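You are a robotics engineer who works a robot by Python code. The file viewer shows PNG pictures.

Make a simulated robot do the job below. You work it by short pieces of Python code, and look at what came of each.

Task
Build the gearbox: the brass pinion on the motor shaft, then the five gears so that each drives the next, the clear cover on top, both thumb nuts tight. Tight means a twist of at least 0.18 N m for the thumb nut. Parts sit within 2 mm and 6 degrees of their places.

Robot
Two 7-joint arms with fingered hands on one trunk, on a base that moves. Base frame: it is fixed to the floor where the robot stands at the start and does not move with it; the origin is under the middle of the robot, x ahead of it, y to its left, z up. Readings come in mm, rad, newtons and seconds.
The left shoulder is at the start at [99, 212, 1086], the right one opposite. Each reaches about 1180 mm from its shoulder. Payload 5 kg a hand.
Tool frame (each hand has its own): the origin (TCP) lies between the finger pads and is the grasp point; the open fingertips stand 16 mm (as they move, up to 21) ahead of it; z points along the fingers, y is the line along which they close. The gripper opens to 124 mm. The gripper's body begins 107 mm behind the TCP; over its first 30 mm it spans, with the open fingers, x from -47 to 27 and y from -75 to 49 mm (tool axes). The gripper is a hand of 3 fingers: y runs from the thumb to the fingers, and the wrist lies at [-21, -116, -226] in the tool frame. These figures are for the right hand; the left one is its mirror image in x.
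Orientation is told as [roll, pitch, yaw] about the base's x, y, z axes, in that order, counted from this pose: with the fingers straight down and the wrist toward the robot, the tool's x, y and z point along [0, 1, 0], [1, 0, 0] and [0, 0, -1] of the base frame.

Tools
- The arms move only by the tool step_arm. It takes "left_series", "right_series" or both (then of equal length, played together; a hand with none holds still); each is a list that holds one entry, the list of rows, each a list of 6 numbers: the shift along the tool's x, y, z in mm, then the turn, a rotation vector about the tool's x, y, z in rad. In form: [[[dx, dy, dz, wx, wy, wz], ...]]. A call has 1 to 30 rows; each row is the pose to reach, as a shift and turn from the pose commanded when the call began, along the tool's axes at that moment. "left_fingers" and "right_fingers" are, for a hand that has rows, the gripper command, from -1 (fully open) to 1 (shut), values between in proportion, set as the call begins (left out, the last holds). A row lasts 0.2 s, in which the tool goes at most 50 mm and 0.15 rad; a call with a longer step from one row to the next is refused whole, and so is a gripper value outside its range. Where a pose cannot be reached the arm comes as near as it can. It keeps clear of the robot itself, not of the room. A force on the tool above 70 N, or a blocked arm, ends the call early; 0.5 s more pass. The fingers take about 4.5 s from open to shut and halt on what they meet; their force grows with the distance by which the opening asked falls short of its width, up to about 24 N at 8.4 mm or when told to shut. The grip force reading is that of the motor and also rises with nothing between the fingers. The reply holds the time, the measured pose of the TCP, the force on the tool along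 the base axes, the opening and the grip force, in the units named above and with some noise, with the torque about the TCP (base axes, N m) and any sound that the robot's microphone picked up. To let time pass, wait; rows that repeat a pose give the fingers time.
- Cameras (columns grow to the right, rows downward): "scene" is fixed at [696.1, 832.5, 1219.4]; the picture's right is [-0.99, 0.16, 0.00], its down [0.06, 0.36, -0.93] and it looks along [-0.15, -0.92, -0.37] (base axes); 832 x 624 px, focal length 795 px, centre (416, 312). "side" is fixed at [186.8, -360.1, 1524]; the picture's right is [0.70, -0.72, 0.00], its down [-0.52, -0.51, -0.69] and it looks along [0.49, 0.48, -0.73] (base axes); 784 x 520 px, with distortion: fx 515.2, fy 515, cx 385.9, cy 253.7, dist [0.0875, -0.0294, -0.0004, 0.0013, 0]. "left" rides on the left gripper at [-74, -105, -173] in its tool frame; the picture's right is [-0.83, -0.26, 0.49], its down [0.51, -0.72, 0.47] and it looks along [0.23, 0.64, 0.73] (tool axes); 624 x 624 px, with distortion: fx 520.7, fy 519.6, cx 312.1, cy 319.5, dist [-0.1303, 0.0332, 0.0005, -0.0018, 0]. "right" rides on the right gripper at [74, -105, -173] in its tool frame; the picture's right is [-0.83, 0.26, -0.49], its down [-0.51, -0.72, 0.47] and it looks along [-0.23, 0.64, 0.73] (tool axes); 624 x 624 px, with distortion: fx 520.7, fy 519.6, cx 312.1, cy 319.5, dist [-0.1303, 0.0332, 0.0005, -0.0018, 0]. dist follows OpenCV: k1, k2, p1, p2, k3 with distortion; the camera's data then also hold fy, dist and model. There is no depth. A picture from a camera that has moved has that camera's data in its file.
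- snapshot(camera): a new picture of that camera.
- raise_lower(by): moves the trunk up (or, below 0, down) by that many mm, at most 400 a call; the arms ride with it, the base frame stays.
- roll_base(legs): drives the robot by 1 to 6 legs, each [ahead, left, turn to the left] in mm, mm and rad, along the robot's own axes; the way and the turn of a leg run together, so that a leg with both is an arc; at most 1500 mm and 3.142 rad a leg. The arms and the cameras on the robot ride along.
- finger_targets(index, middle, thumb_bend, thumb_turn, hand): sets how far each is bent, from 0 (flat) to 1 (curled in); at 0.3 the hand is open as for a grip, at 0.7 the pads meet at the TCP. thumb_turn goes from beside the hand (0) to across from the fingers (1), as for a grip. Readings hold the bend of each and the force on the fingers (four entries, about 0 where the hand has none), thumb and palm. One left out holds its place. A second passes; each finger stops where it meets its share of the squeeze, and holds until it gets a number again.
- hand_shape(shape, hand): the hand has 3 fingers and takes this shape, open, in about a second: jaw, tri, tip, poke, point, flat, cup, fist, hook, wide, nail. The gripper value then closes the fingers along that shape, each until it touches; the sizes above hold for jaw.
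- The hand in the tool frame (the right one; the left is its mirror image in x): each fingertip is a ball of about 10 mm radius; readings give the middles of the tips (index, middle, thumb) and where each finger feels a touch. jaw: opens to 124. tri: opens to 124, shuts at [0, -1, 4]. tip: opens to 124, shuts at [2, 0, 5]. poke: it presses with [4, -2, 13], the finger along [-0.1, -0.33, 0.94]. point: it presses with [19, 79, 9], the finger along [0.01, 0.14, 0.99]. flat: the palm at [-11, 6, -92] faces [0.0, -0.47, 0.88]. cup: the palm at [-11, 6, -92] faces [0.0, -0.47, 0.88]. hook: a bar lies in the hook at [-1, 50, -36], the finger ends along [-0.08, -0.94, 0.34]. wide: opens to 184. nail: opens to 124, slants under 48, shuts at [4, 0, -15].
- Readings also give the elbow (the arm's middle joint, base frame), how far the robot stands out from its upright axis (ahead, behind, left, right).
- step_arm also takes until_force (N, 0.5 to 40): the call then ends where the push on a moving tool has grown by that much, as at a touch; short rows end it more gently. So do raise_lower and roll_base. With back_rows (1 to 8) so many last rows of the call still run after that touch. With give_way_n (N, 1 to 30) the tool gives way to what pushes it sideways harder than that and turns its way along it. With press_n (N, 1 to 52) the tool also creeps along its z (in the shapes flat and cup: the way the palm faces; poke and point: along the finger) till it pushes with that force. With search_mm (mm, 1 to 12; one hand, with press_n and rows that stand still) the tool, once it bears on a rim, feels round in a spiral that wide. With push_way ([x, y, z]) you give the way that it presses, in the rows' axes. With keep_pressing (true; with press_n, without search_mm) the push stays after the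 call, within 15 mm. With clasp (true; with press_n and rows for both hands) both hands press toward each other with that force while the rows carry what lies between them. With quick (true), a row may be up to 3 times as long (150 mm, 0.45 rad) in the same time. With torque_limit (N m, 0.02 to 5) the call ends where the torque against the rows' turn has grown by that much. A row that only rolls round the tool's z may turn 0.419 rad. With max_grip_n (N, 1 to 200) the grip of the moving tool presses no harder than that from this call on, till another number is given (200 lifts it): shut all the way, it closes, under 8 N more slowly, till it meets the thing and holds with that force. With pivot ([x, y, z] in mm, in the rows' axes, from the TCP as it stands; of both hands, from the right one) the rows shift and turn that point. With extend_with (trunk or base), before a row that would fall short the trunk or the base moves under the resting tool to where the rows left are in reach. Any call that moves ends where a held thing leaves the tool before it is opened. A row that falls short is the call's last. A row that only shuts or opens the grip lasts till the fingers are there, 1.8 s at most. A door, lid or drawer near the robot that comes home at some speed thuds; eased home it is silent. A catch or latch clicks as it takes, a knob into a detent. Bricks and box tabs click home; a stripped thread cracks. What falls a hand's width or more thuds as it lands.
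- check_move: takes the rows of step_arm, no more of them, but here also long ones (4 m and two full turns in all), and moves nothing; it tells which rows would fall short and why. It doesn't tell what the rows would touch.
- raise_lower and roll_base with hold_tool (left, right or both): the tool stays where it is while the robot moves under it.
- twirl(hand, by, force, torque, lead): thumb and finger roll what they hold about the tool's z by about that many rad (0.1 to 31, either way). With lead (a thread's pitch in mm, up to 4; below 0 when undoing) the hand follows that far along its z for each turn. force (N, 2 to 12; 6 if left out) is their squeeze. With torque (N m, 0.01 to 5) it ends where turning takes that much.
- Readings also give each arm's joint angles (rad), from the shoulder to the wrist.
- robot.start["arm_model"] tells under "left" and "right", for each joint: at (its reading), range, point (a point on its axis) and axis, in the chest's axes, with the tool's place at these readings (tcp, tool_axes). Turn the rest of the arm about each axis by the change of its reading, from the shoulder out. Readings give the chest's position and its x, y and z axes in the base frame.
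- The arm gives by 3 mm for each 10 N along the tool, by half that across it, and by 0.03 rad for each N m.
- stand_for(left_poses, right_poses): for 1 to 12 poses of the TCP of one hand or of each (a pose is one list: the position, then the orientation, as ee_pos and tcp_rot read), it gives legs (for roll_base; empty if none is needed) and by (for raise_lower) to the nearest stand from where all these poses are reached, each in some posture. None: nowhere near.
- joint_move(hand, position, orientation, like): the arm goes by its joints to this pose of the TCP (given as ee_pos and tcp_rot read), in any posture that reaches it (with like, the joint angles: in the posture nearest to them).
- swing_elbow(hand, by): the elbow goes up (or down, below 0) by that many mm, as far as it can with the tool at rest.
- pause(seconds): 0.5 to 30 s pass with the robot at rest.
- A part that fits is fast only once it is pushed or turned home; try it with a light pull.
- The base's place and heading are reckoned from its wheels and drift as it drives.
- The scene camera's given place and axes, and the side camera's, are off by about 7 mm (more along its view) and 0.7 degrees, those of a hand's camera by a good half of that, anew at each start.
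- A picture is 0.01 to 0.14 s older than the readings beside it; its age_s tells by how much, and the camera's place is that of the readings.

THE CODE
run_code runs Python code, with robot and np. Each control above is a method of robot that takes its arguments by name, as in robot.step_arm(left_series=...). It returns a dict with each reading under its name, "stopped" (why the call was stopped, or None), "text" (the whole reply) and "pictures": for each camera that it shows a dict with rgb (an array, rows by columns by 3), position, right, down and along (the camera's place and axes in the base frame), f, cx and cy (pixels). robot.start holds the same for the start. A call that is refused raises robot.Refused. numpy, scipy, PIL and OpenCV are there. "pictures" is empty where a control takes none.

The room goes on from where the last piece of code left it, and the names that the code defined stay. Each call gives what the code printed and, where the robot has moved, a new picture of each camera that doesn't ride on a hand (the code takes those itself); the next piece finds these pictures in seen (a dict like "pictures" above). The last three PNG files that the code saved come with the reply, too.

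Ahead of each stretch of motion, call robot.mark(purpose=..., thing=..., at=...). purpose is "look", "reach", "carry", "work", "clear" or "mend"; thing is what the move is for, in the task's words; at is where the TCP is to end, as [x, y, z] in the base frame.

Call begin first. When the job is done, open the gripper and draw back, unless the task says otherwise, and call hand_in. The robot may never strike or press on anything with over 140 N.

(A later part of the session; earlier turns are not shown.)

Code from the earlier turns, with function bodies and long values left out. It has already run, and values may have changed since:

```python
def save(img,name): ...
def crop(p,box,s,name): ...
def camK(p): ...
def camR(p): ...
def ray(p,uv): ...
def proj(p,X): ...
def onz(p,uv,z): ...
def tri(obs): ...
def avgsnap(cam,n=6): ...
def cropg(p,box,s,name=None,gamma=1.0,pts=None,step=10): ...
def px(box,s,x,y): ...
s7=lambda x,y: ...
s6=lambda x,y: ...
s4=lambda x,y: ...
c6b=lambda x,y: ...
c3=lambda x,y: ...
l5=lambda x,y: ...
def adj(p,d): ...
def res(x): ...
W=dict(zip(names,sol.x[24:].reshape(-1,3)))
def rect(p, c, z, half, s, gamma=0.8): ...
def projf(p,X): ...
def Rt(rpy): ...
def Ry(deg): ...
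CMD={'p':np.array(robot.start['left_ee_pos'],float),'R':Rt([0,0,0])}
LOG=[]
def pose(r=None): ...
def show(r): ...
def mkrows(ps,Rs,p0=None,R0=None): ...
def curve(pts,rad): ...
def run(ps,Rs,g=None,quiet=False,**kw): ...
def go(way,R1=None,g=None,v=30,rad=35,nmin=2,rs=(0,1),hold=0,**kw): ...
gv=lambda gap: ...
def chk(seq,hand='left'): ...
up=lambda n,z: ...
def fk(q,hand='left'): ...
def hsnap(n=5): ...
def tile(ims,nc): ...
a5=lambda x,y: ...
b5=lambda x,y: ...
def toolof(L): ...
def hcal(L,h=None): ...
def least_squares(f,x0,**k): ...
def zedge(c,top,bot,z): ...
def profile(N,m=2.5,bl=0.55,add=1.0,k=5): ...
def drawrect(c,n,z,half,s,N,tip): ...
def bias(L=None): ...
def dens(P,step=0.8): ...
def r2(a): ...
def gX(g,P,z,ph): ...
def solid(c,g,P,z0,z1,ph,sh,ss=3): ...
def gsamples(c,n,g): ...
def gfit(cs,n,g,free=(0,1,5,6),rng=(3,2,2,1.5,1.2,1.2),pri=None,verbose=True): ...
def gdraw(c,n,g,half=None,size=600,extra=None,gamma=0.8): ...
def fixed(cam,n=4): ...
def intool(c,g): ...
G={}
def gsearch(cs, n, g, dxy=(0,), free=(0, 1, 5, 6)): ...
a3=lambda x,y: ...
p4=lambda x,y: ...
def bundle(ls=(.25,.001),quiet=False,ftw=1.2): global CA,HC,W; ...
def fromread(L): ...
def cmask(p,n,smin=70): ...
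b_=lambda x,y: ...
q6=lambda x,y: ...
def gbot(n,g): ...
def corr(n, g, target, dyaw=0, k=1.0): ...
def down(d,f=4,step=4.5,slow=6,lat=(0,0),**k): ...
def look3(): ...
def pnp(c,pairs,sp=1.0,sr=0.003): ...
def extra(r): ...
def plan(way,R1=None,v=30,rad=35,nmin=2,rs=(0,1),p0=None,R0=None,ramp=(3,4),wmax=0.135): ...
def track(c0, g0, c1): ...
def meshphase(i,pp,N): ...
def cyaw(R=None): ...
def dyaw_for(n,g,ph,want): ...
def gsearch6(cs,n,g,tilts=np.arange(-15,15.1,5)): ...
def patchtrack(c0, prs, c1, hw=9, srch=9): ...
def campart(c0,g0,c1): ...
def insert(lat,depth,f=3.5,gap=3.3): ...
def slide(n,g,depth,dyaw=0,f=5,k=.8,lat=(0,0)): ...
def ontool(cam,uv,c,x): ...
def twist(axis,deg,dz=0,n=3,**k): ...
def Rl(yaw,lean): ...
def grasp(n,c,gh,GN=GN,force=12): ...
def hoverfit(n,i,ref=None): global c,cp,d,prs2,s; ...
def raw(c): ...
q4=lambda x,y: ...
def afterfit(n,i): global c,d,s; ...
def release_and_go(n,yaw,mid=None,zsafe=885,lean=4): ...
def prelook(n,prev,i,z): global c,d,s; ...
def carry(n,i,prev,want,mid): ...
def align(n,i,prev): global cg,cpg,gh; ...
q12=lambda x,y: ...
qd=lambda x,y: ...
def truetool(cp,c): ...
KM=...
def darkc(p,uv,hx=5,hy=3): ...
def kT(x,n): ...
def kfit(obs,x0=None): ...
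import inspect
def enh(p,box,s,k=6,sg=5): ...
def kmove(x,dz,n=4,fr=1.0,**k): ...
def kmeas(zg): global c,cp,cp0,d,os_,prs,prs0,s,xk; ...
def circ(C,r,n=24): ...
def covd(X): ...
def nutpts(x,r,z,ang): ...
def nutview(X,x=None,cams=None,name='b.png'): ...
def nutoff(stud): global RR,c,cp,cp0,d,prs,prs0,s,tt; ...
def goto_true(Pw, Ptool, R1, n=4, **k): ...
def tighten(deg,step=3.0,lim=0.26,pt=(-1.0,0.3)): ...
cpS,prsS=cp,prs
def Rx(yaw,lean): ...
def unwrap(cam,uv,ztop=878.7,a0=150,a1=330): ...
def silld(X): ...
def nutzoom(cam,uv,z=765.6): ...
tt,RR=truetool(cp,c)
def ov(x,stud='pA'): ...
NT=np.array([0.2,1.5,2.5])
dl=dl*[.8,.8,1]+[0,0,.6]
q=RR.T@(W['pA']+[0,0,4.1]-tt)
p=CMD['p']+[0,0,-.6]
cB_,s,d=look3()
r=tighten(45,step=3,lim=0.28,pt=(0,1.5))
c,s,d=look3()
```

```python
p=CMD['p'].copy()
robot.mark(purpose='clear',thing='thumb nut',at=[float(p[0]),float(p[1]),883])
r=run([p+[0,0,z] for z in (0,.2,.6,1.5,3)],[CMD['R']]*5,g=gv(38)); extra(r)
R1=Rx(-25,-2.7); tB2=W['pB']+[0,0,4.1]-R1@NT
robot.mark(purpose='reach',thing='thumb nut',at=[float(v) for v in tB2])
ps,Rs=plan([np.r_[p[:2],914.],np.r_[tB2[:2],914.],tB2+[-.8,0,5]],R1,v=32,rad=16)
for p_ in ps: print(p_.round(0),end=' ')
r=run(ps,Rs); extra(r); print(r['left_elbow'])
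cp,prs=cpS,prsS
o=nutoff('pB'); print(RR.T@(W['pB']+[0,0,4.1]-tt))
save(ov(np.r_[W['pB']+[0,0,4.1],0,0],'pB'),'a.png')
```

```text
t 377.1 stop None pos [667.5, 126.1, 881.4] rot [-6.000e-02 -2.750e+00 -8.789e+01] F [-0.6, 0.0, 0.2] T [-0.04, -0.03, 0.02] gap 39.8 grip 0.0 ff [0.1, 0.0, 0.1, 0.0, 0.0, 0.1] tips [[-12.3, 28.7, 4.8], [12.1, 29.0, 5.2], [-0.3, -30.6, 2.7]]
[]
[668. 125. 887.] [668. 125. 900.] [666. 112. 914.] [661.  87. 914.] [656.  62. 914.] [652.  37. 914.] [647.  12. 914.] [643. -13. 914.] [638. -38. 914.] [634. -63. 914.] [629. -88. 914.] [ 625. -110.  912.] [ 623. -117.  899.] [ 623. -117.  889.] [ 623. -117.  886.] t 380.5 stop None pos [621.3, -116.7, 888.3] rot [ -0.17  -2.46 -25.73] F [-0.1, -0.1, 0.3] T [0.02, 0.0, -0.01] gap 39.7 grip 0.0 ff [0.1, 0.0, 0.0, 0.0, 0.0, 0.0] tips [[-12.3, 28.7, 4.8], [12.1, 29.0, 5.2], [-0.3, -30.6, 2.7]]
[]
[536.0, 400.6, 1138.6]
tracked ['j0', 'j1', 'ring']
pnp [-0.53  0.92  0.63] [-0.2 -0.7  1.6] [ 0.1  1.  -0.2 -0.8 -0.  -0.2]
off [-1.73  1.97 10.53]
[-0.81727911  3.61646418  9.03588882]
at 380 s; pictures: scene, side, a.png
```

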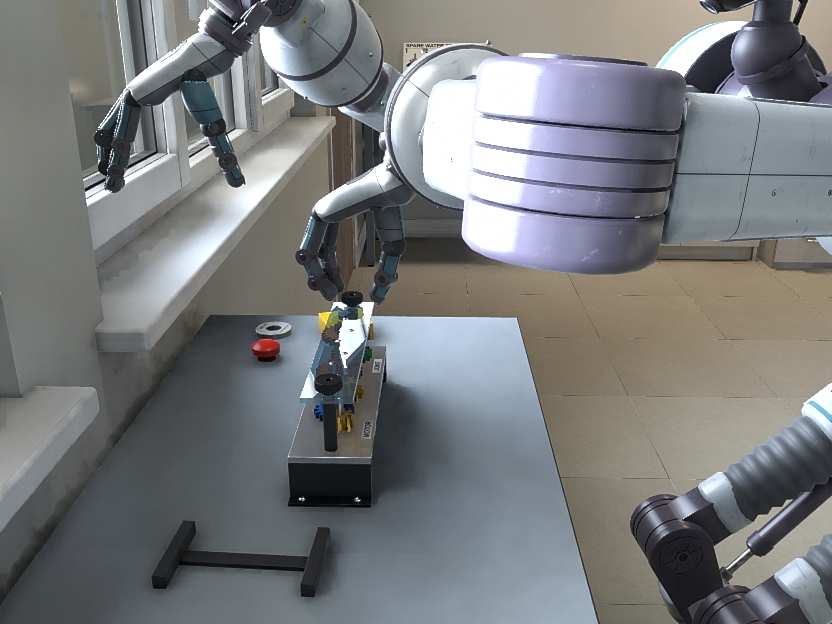

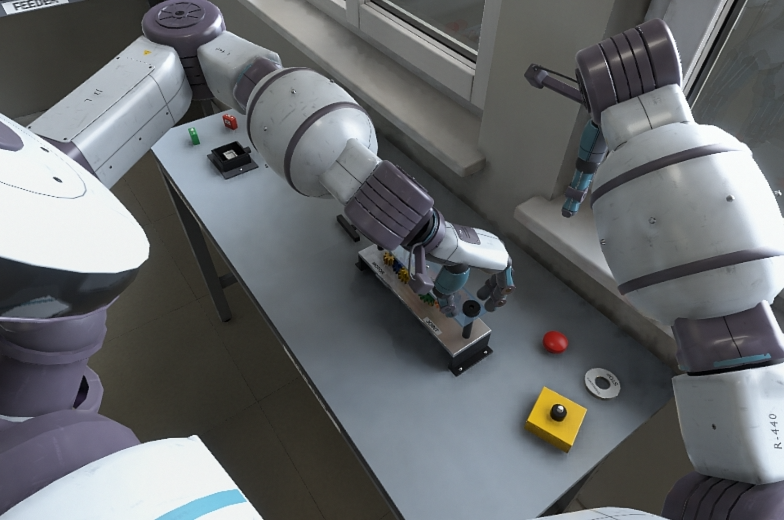

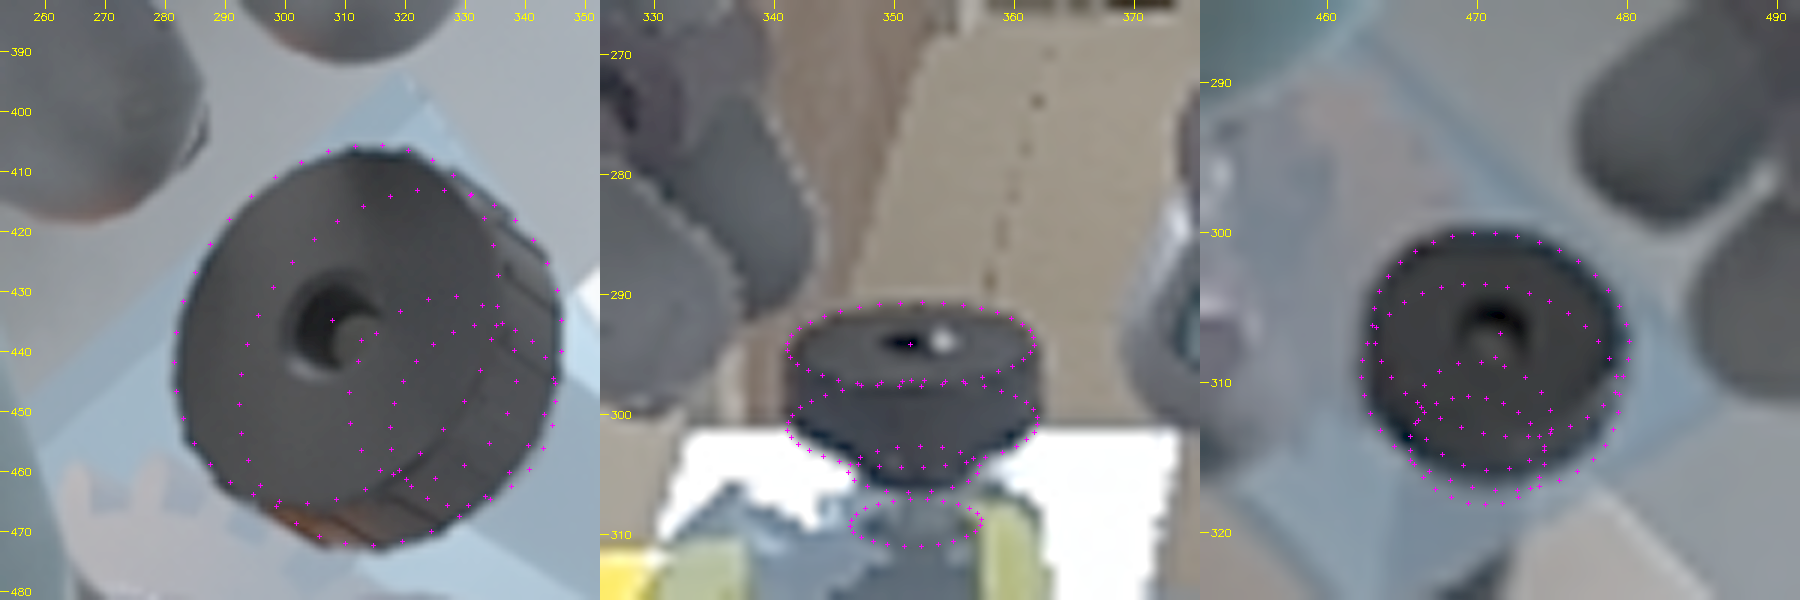

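```python
dl=W['pB']+[0,0,4.1]-(tt+RR@NT); p=CMD['p'].copy(); print(dl,p)
dl=np.r_[dl[:2]*.65,880.7-p[2]]
r=run([p+dl*a for a in (.25,.75,1)],[CMD['R']]*3,g=gv(31),until_force=3)
o=nutoff('pB'); q=RR.T@(W['pB']+[0,0,4.1]-tt); print(q)
if np.abs(q-NT)[:2].max()<1.3 and -.5<q[2]-NT[2]<1.5:
    p=CMD['p']+[0,0,-.65*max(q[2]-NT[2],0)]
    robot.mark(purpose='work',thing='thumb nut',at=[float(v) for v in p])
    cA_=c
    r=run([p]*7,[CMD['R']]*7,g=1,max_grip_n=200); extra(r); print(r.get('left_touch'))
    cB_,s,d=look3()
    nutview(W['pB']+[0,0,4],None,[(cB_,50,6),(s,35,9),(d,25,12)])
```

```text
[ 1.73367794 -1.97483773 -6.42856881] [ 622.86353057 -117.04201327  886.15244446]
t 381.6 stop None pos [622.7, -118.1, 882.1] rot [ -0.17  -2.46 -25.73] F [0.2, -0.6, 0.1] T [0.0, -0.01, 0.0] gap 28.9 grip 0.0 ff [0.0, 0.0, 0.0, 0.0, 0.0, 0.0] tips [[-12.1, 24.5, 5.4], [12.1, 24.7, 4.9], [-0.4, -24.7, 4.3]]
tracked ['j0', 'j1', 'ring']
pnp [ 0.34  0.08 -0.03] [-0.7 -1.2  1.2] [ 0.1  1.  -0.1 -1.  -0.  -0.1]
off [-1.06  0.88  4.98]
[-0.13705743  2.79250629  3.44493794]
t 383.8 stop None pos [623.0, -118.1, 881.8] rot [ -0.23  -2.64 -25.78] F [1.1, 0.0, 0.1] T [0.03, -0.01, -0.04] gap 17.6 grip 16.5 ff [6.2, 8.5, 0.0, 0.1, 14.5, 0.0] tips [[-13.2, 19.6, 4.2], [12.5, 17.4, 4.9], [-0.6, -18.2, 2.2]]
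[]
[[-8.2, 14.3, 4.0], [8.1, 13.1, 5.2], [-0.2, -10.4, 3.6]]
at 384 s; pictures: scene, side, b.png
```

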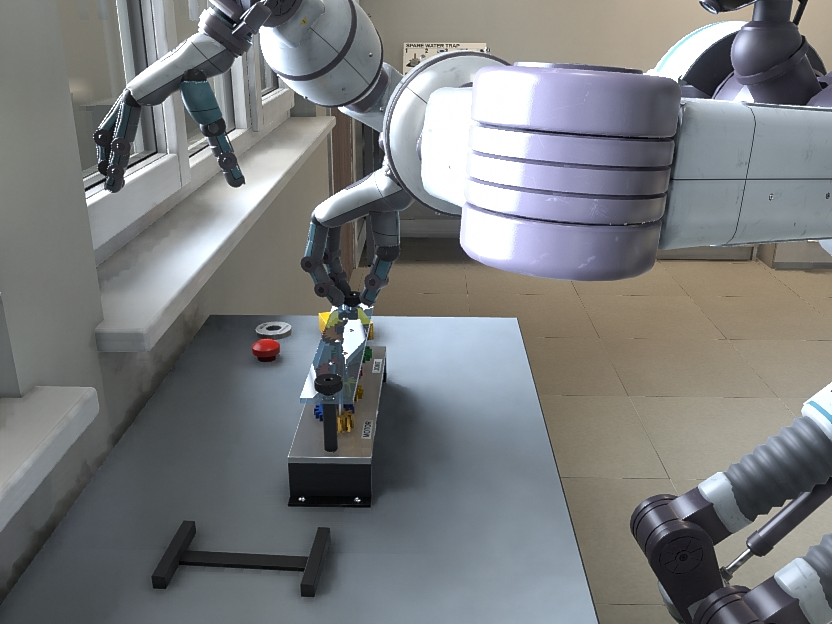

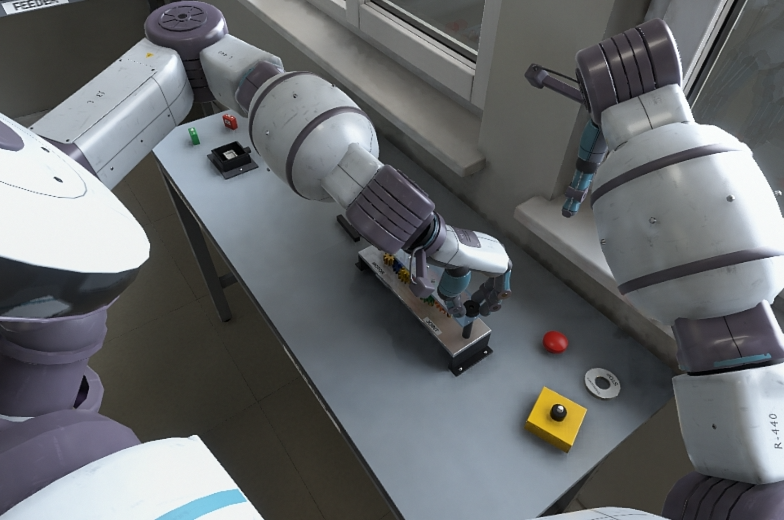

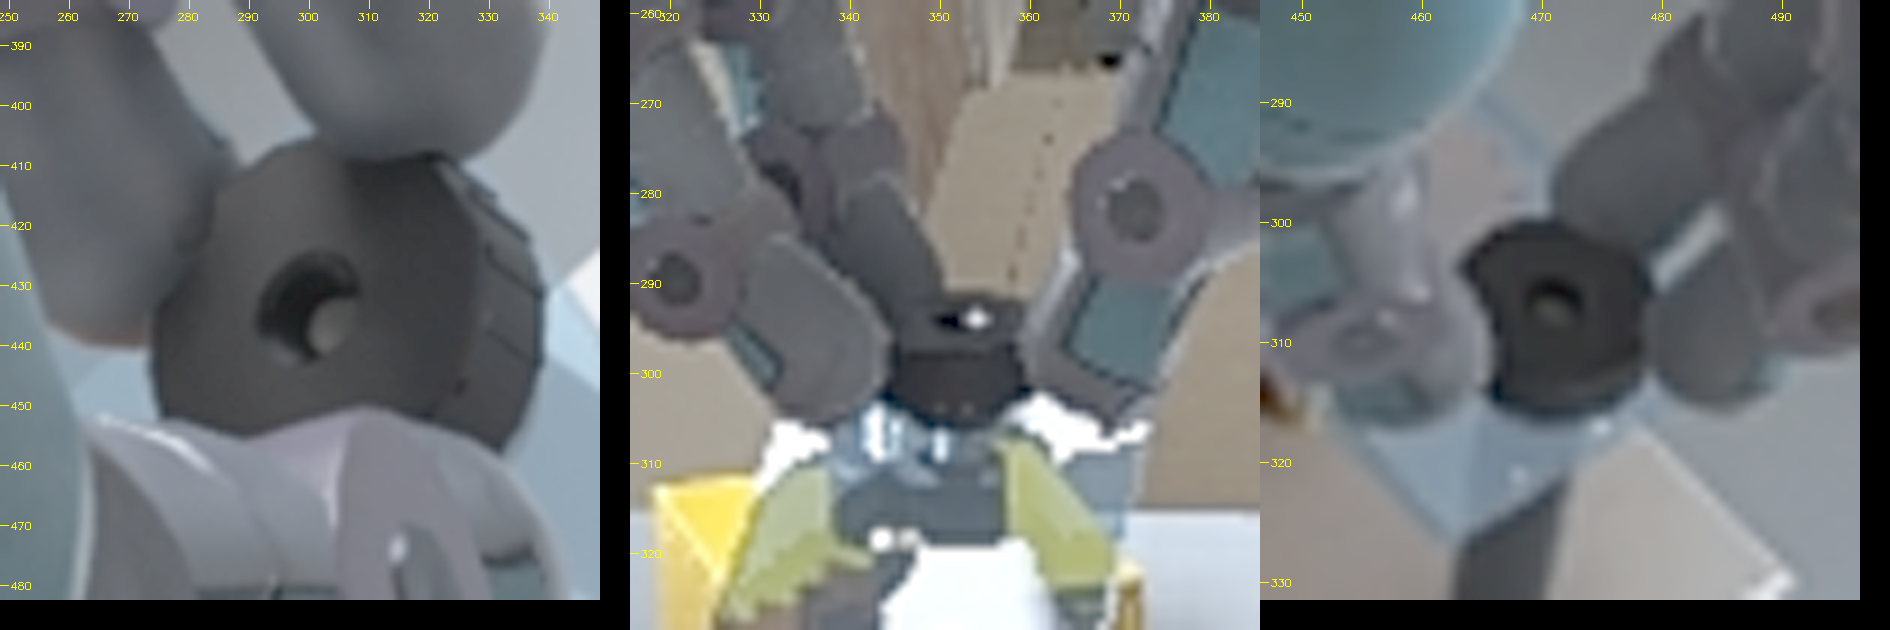

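```python
r=tighten(30,step=2.0,lim=0.29,pt=(0,2.3)); print(r['left_elbow'])
c,s,d=look3()
save(tile([cropg(q,(255,385,355,485),6,gamma=.5) for q in (cB_,c)],2),'a.png')
```

```text
t 389.2 stop stopped in row 15 (left hand): the torque grew by the amount asked; the commanded pose is now the measured one pos [624.6, -115.8, 880.4] rot [  0.23  -2.75 -51.39] F [0.9, 0.9, -0.3] T [0.03, 0.01, 0.24] gap 16.6 grip 24.1 ff [11.8, 16.2, 0.1, 0.0, 21.8, 0.0] tips [[-12.5, 19.2, 4.8], [12.3, 16.8, 4.7], [0.8, -17.8, 3.4]]
['stopped in row 15 (left hand): the torque grew by the amount asked; the commanded pose is now the measured one']
[[-8.8, 12.1, 5.1], [7.5, 11.3, 4.2], [1.0, -11.0, 3.9]]
[520.0, 434.1, 1131.9]
at 389 s; pictures: scene, side, a.png
```

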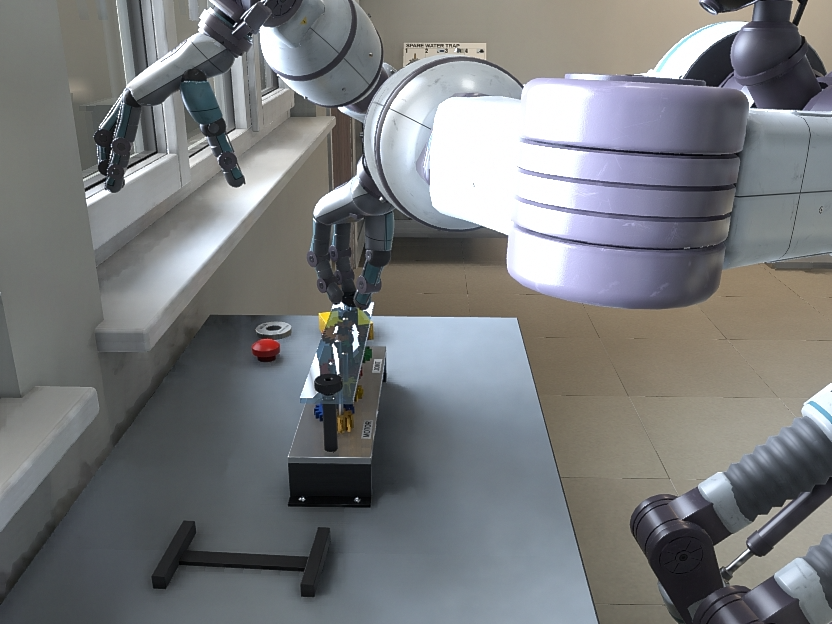

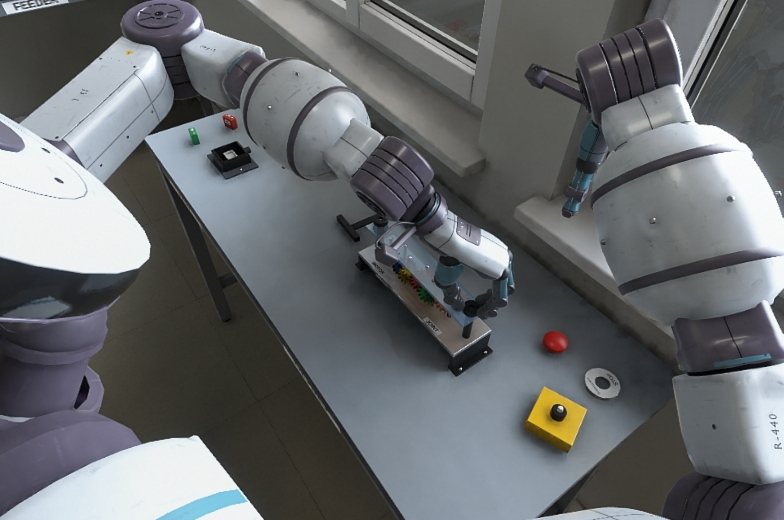

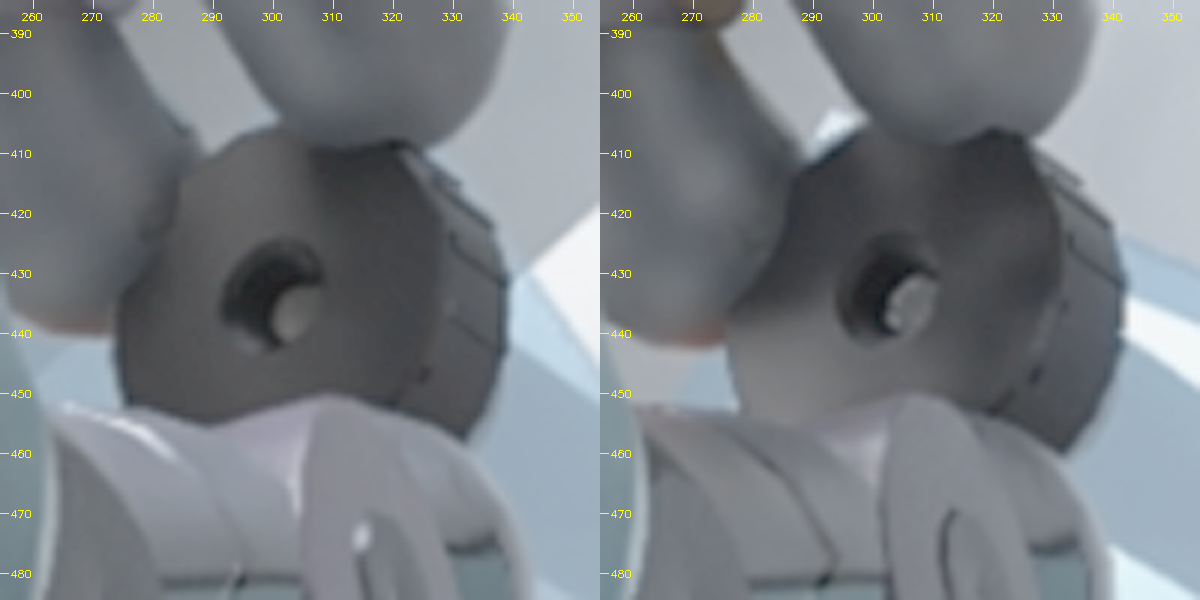

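```python
p=CMD['p'].copy(); end=np.array([620,40,1000.])
robot.mark(purpose='clear',thing='thumb nut',at=[float(v) for v in end])
pre=[p+[0,0,z] for z in (0,.2,.5,1,2,3)]
ps,Rs=plan([p+[0,0,50],end],Ry(-51),v=28,rad=25,p0=pre[-1])
r=run(pre+ps,[CMD['R']]*len(pre)+Rs,g=gv(100)); extra(r)
c,s,d=look3()
save(c['rgb'],'a.png')
P=lambda cam:np.r_[[projf(cam,KM[n])[0] for n in KM],projf(cam,circ(W['pA']+[0,0,4.1],13.1,12)),projf(cam,circ(W['pB']+[0,0,4.1],13.1,12))]
save(tile([cropg(s,(280,280,400,470),5,gamma=.8,pts=P(s)),cropg(d,(345,200,505,380),5,gamma=.7,pts=P(d))],2),'b.png')
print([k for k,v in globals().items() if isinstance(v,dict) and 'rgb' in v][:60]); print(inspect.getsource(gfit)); print(G)
```

```text
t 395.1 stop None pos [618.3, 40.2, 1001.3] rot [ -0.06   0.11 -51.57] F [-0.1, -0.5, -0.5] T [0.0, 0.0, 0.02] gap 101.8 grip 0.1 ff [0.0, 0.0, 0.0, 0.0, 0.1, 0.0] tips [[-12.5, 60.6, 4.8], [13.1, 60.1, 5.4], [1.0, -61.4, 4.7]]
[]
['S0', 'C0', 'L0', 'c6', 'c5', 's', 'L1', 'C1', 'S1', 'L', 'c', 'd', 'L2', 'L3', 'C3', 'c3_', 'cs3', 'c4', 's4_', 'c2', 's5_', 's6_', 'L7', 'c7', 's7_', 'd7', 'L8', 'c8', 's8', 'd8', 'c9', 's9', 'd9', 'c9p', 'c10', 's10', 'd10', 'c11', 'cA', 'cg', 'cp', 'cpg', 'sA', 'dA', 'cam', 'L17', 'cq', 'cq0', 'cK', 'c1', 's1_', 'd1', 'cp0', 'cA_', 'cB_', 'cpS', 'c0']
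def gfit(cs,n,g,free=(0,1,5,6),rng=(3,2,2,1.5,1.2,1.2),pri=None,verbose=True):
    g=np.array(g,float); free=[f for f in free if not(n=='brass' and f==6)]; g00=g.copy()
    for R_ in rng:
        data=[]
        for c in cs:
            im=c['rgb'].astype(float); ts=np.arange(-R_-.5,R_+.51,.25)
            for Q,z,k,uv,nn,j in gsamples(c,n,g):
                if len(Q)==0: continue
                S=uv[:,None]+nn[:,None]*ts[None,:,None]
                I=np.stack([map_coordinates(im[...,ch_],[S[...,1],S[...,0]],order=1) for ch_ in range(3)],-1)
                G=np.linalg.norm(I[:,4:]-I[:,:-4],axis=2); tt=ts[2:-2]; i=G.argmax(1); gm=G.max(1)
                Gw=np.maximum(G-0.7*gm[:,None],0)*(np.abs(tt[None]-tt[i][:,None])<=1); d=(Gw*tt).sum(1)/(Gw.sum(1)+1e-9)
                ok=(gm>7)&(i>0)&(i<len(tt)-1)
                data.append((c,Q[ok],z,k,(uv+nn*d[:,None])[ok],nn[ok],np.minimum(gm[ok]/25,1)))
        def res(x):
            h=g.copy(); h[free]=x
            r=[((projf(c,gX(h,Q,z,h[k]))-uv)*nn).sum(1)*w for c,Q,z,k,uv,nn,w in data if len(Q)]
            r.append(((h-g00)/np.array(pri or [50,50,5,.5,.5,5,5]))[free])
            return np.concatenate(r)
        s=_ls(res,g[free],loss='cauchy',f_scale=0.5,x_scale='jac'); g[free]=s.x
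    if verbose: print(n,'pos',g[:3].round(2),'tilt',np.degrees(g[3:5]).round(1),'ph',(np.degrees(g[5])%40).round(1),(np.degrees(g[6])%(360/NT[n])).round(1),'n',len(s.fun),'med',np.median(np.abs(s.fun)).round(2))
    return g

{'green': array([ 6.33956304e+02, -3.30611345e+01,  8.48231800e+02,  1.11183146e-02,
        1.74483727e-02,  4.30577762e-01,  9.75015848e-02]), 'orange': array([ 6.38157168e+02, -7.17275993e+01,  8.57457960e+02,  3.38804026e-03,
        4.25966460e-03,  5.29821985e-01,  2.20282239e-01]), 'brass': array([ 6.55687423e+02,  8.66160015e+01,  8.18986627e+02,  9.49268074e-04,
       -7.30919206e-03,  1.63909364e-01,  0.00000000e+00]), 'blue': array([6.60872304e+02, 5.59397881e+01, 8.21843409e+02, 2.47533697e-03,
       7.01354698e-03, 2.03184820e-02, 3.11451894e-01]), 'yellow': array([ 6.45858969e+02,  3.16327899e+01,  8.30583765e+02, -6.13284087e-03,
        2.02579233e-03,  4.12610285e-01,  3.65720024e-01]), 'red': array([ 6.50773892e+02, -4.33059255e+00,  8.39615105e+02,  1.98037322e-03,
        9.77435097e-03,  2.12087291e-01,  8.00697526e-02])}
at 395 s; pictures: scene, side, a.png, b.png
```

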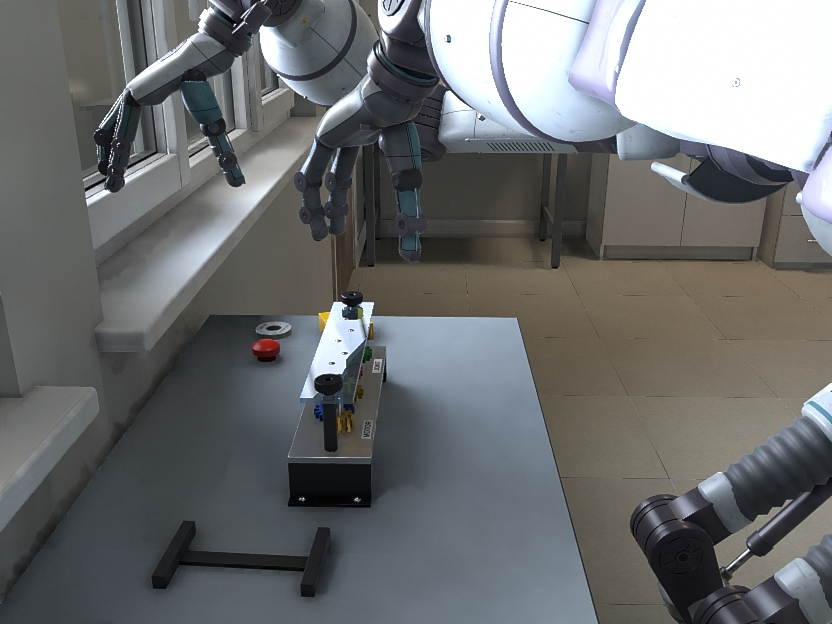

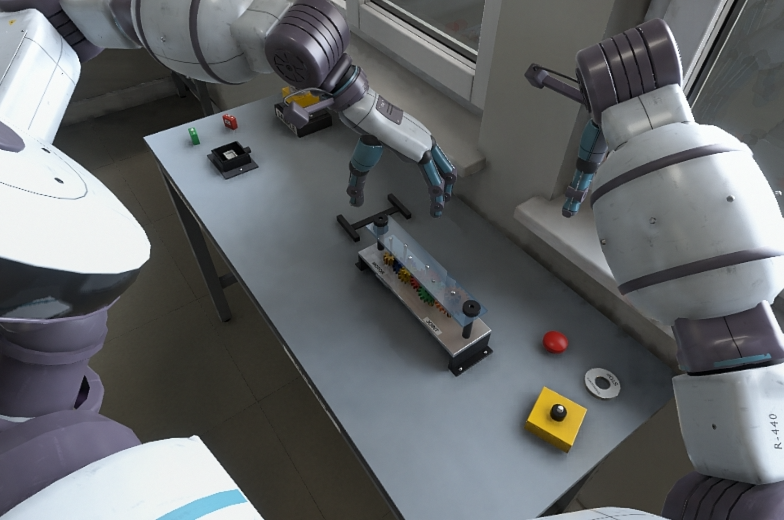

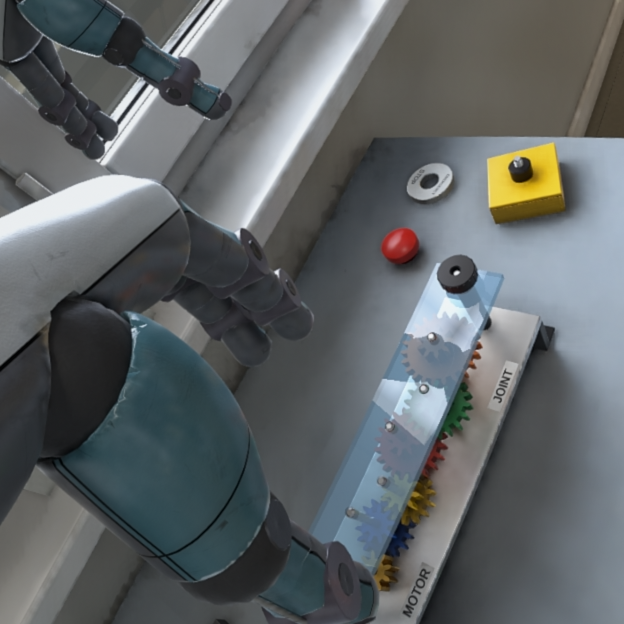

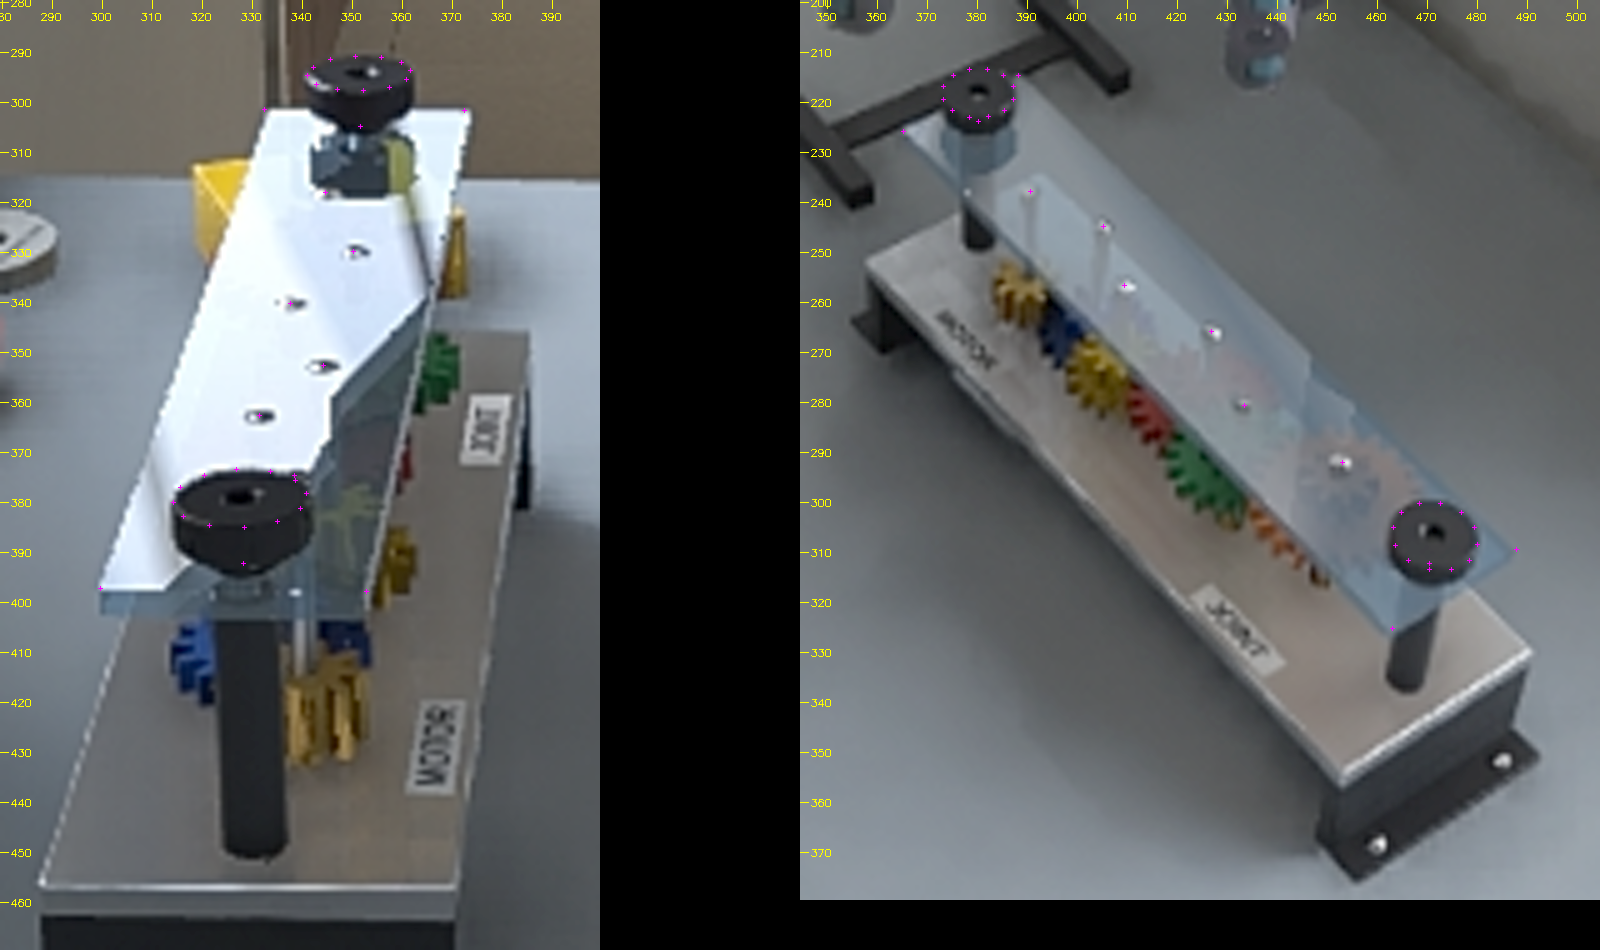

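```python
d0=robot.start['pictures']['side']['rgb']
save(tile([cropg(q,(140,60,660,470),2,step=50) for q in (d0,d['rgb'])],2),'a.png')
print([ (l['time_s'],k,v) for l in LOG for k,v in l.items() if 'sound' in k.lower() or 'heard' in k.lower()])
```

```text
[]
at 395 s; pictures: none, as the robot has not moved
```

```python
save(tile([cropg(q,(140,60,660,470),1.5,step=50) for q in (d0,d['rgb'])],2),'cmp.png')
```

```text
at 395 s; pictures: cmp.png
```

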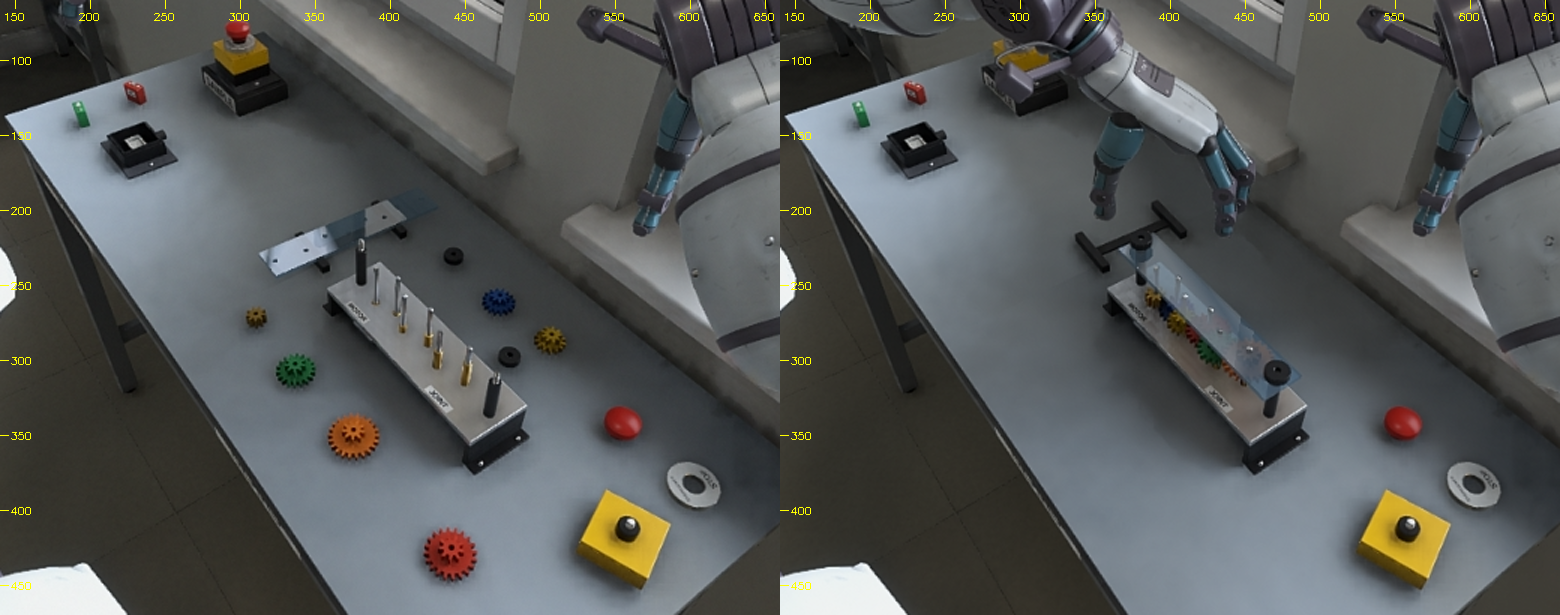

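Request:
hand_in()

```text
Handed in.
```

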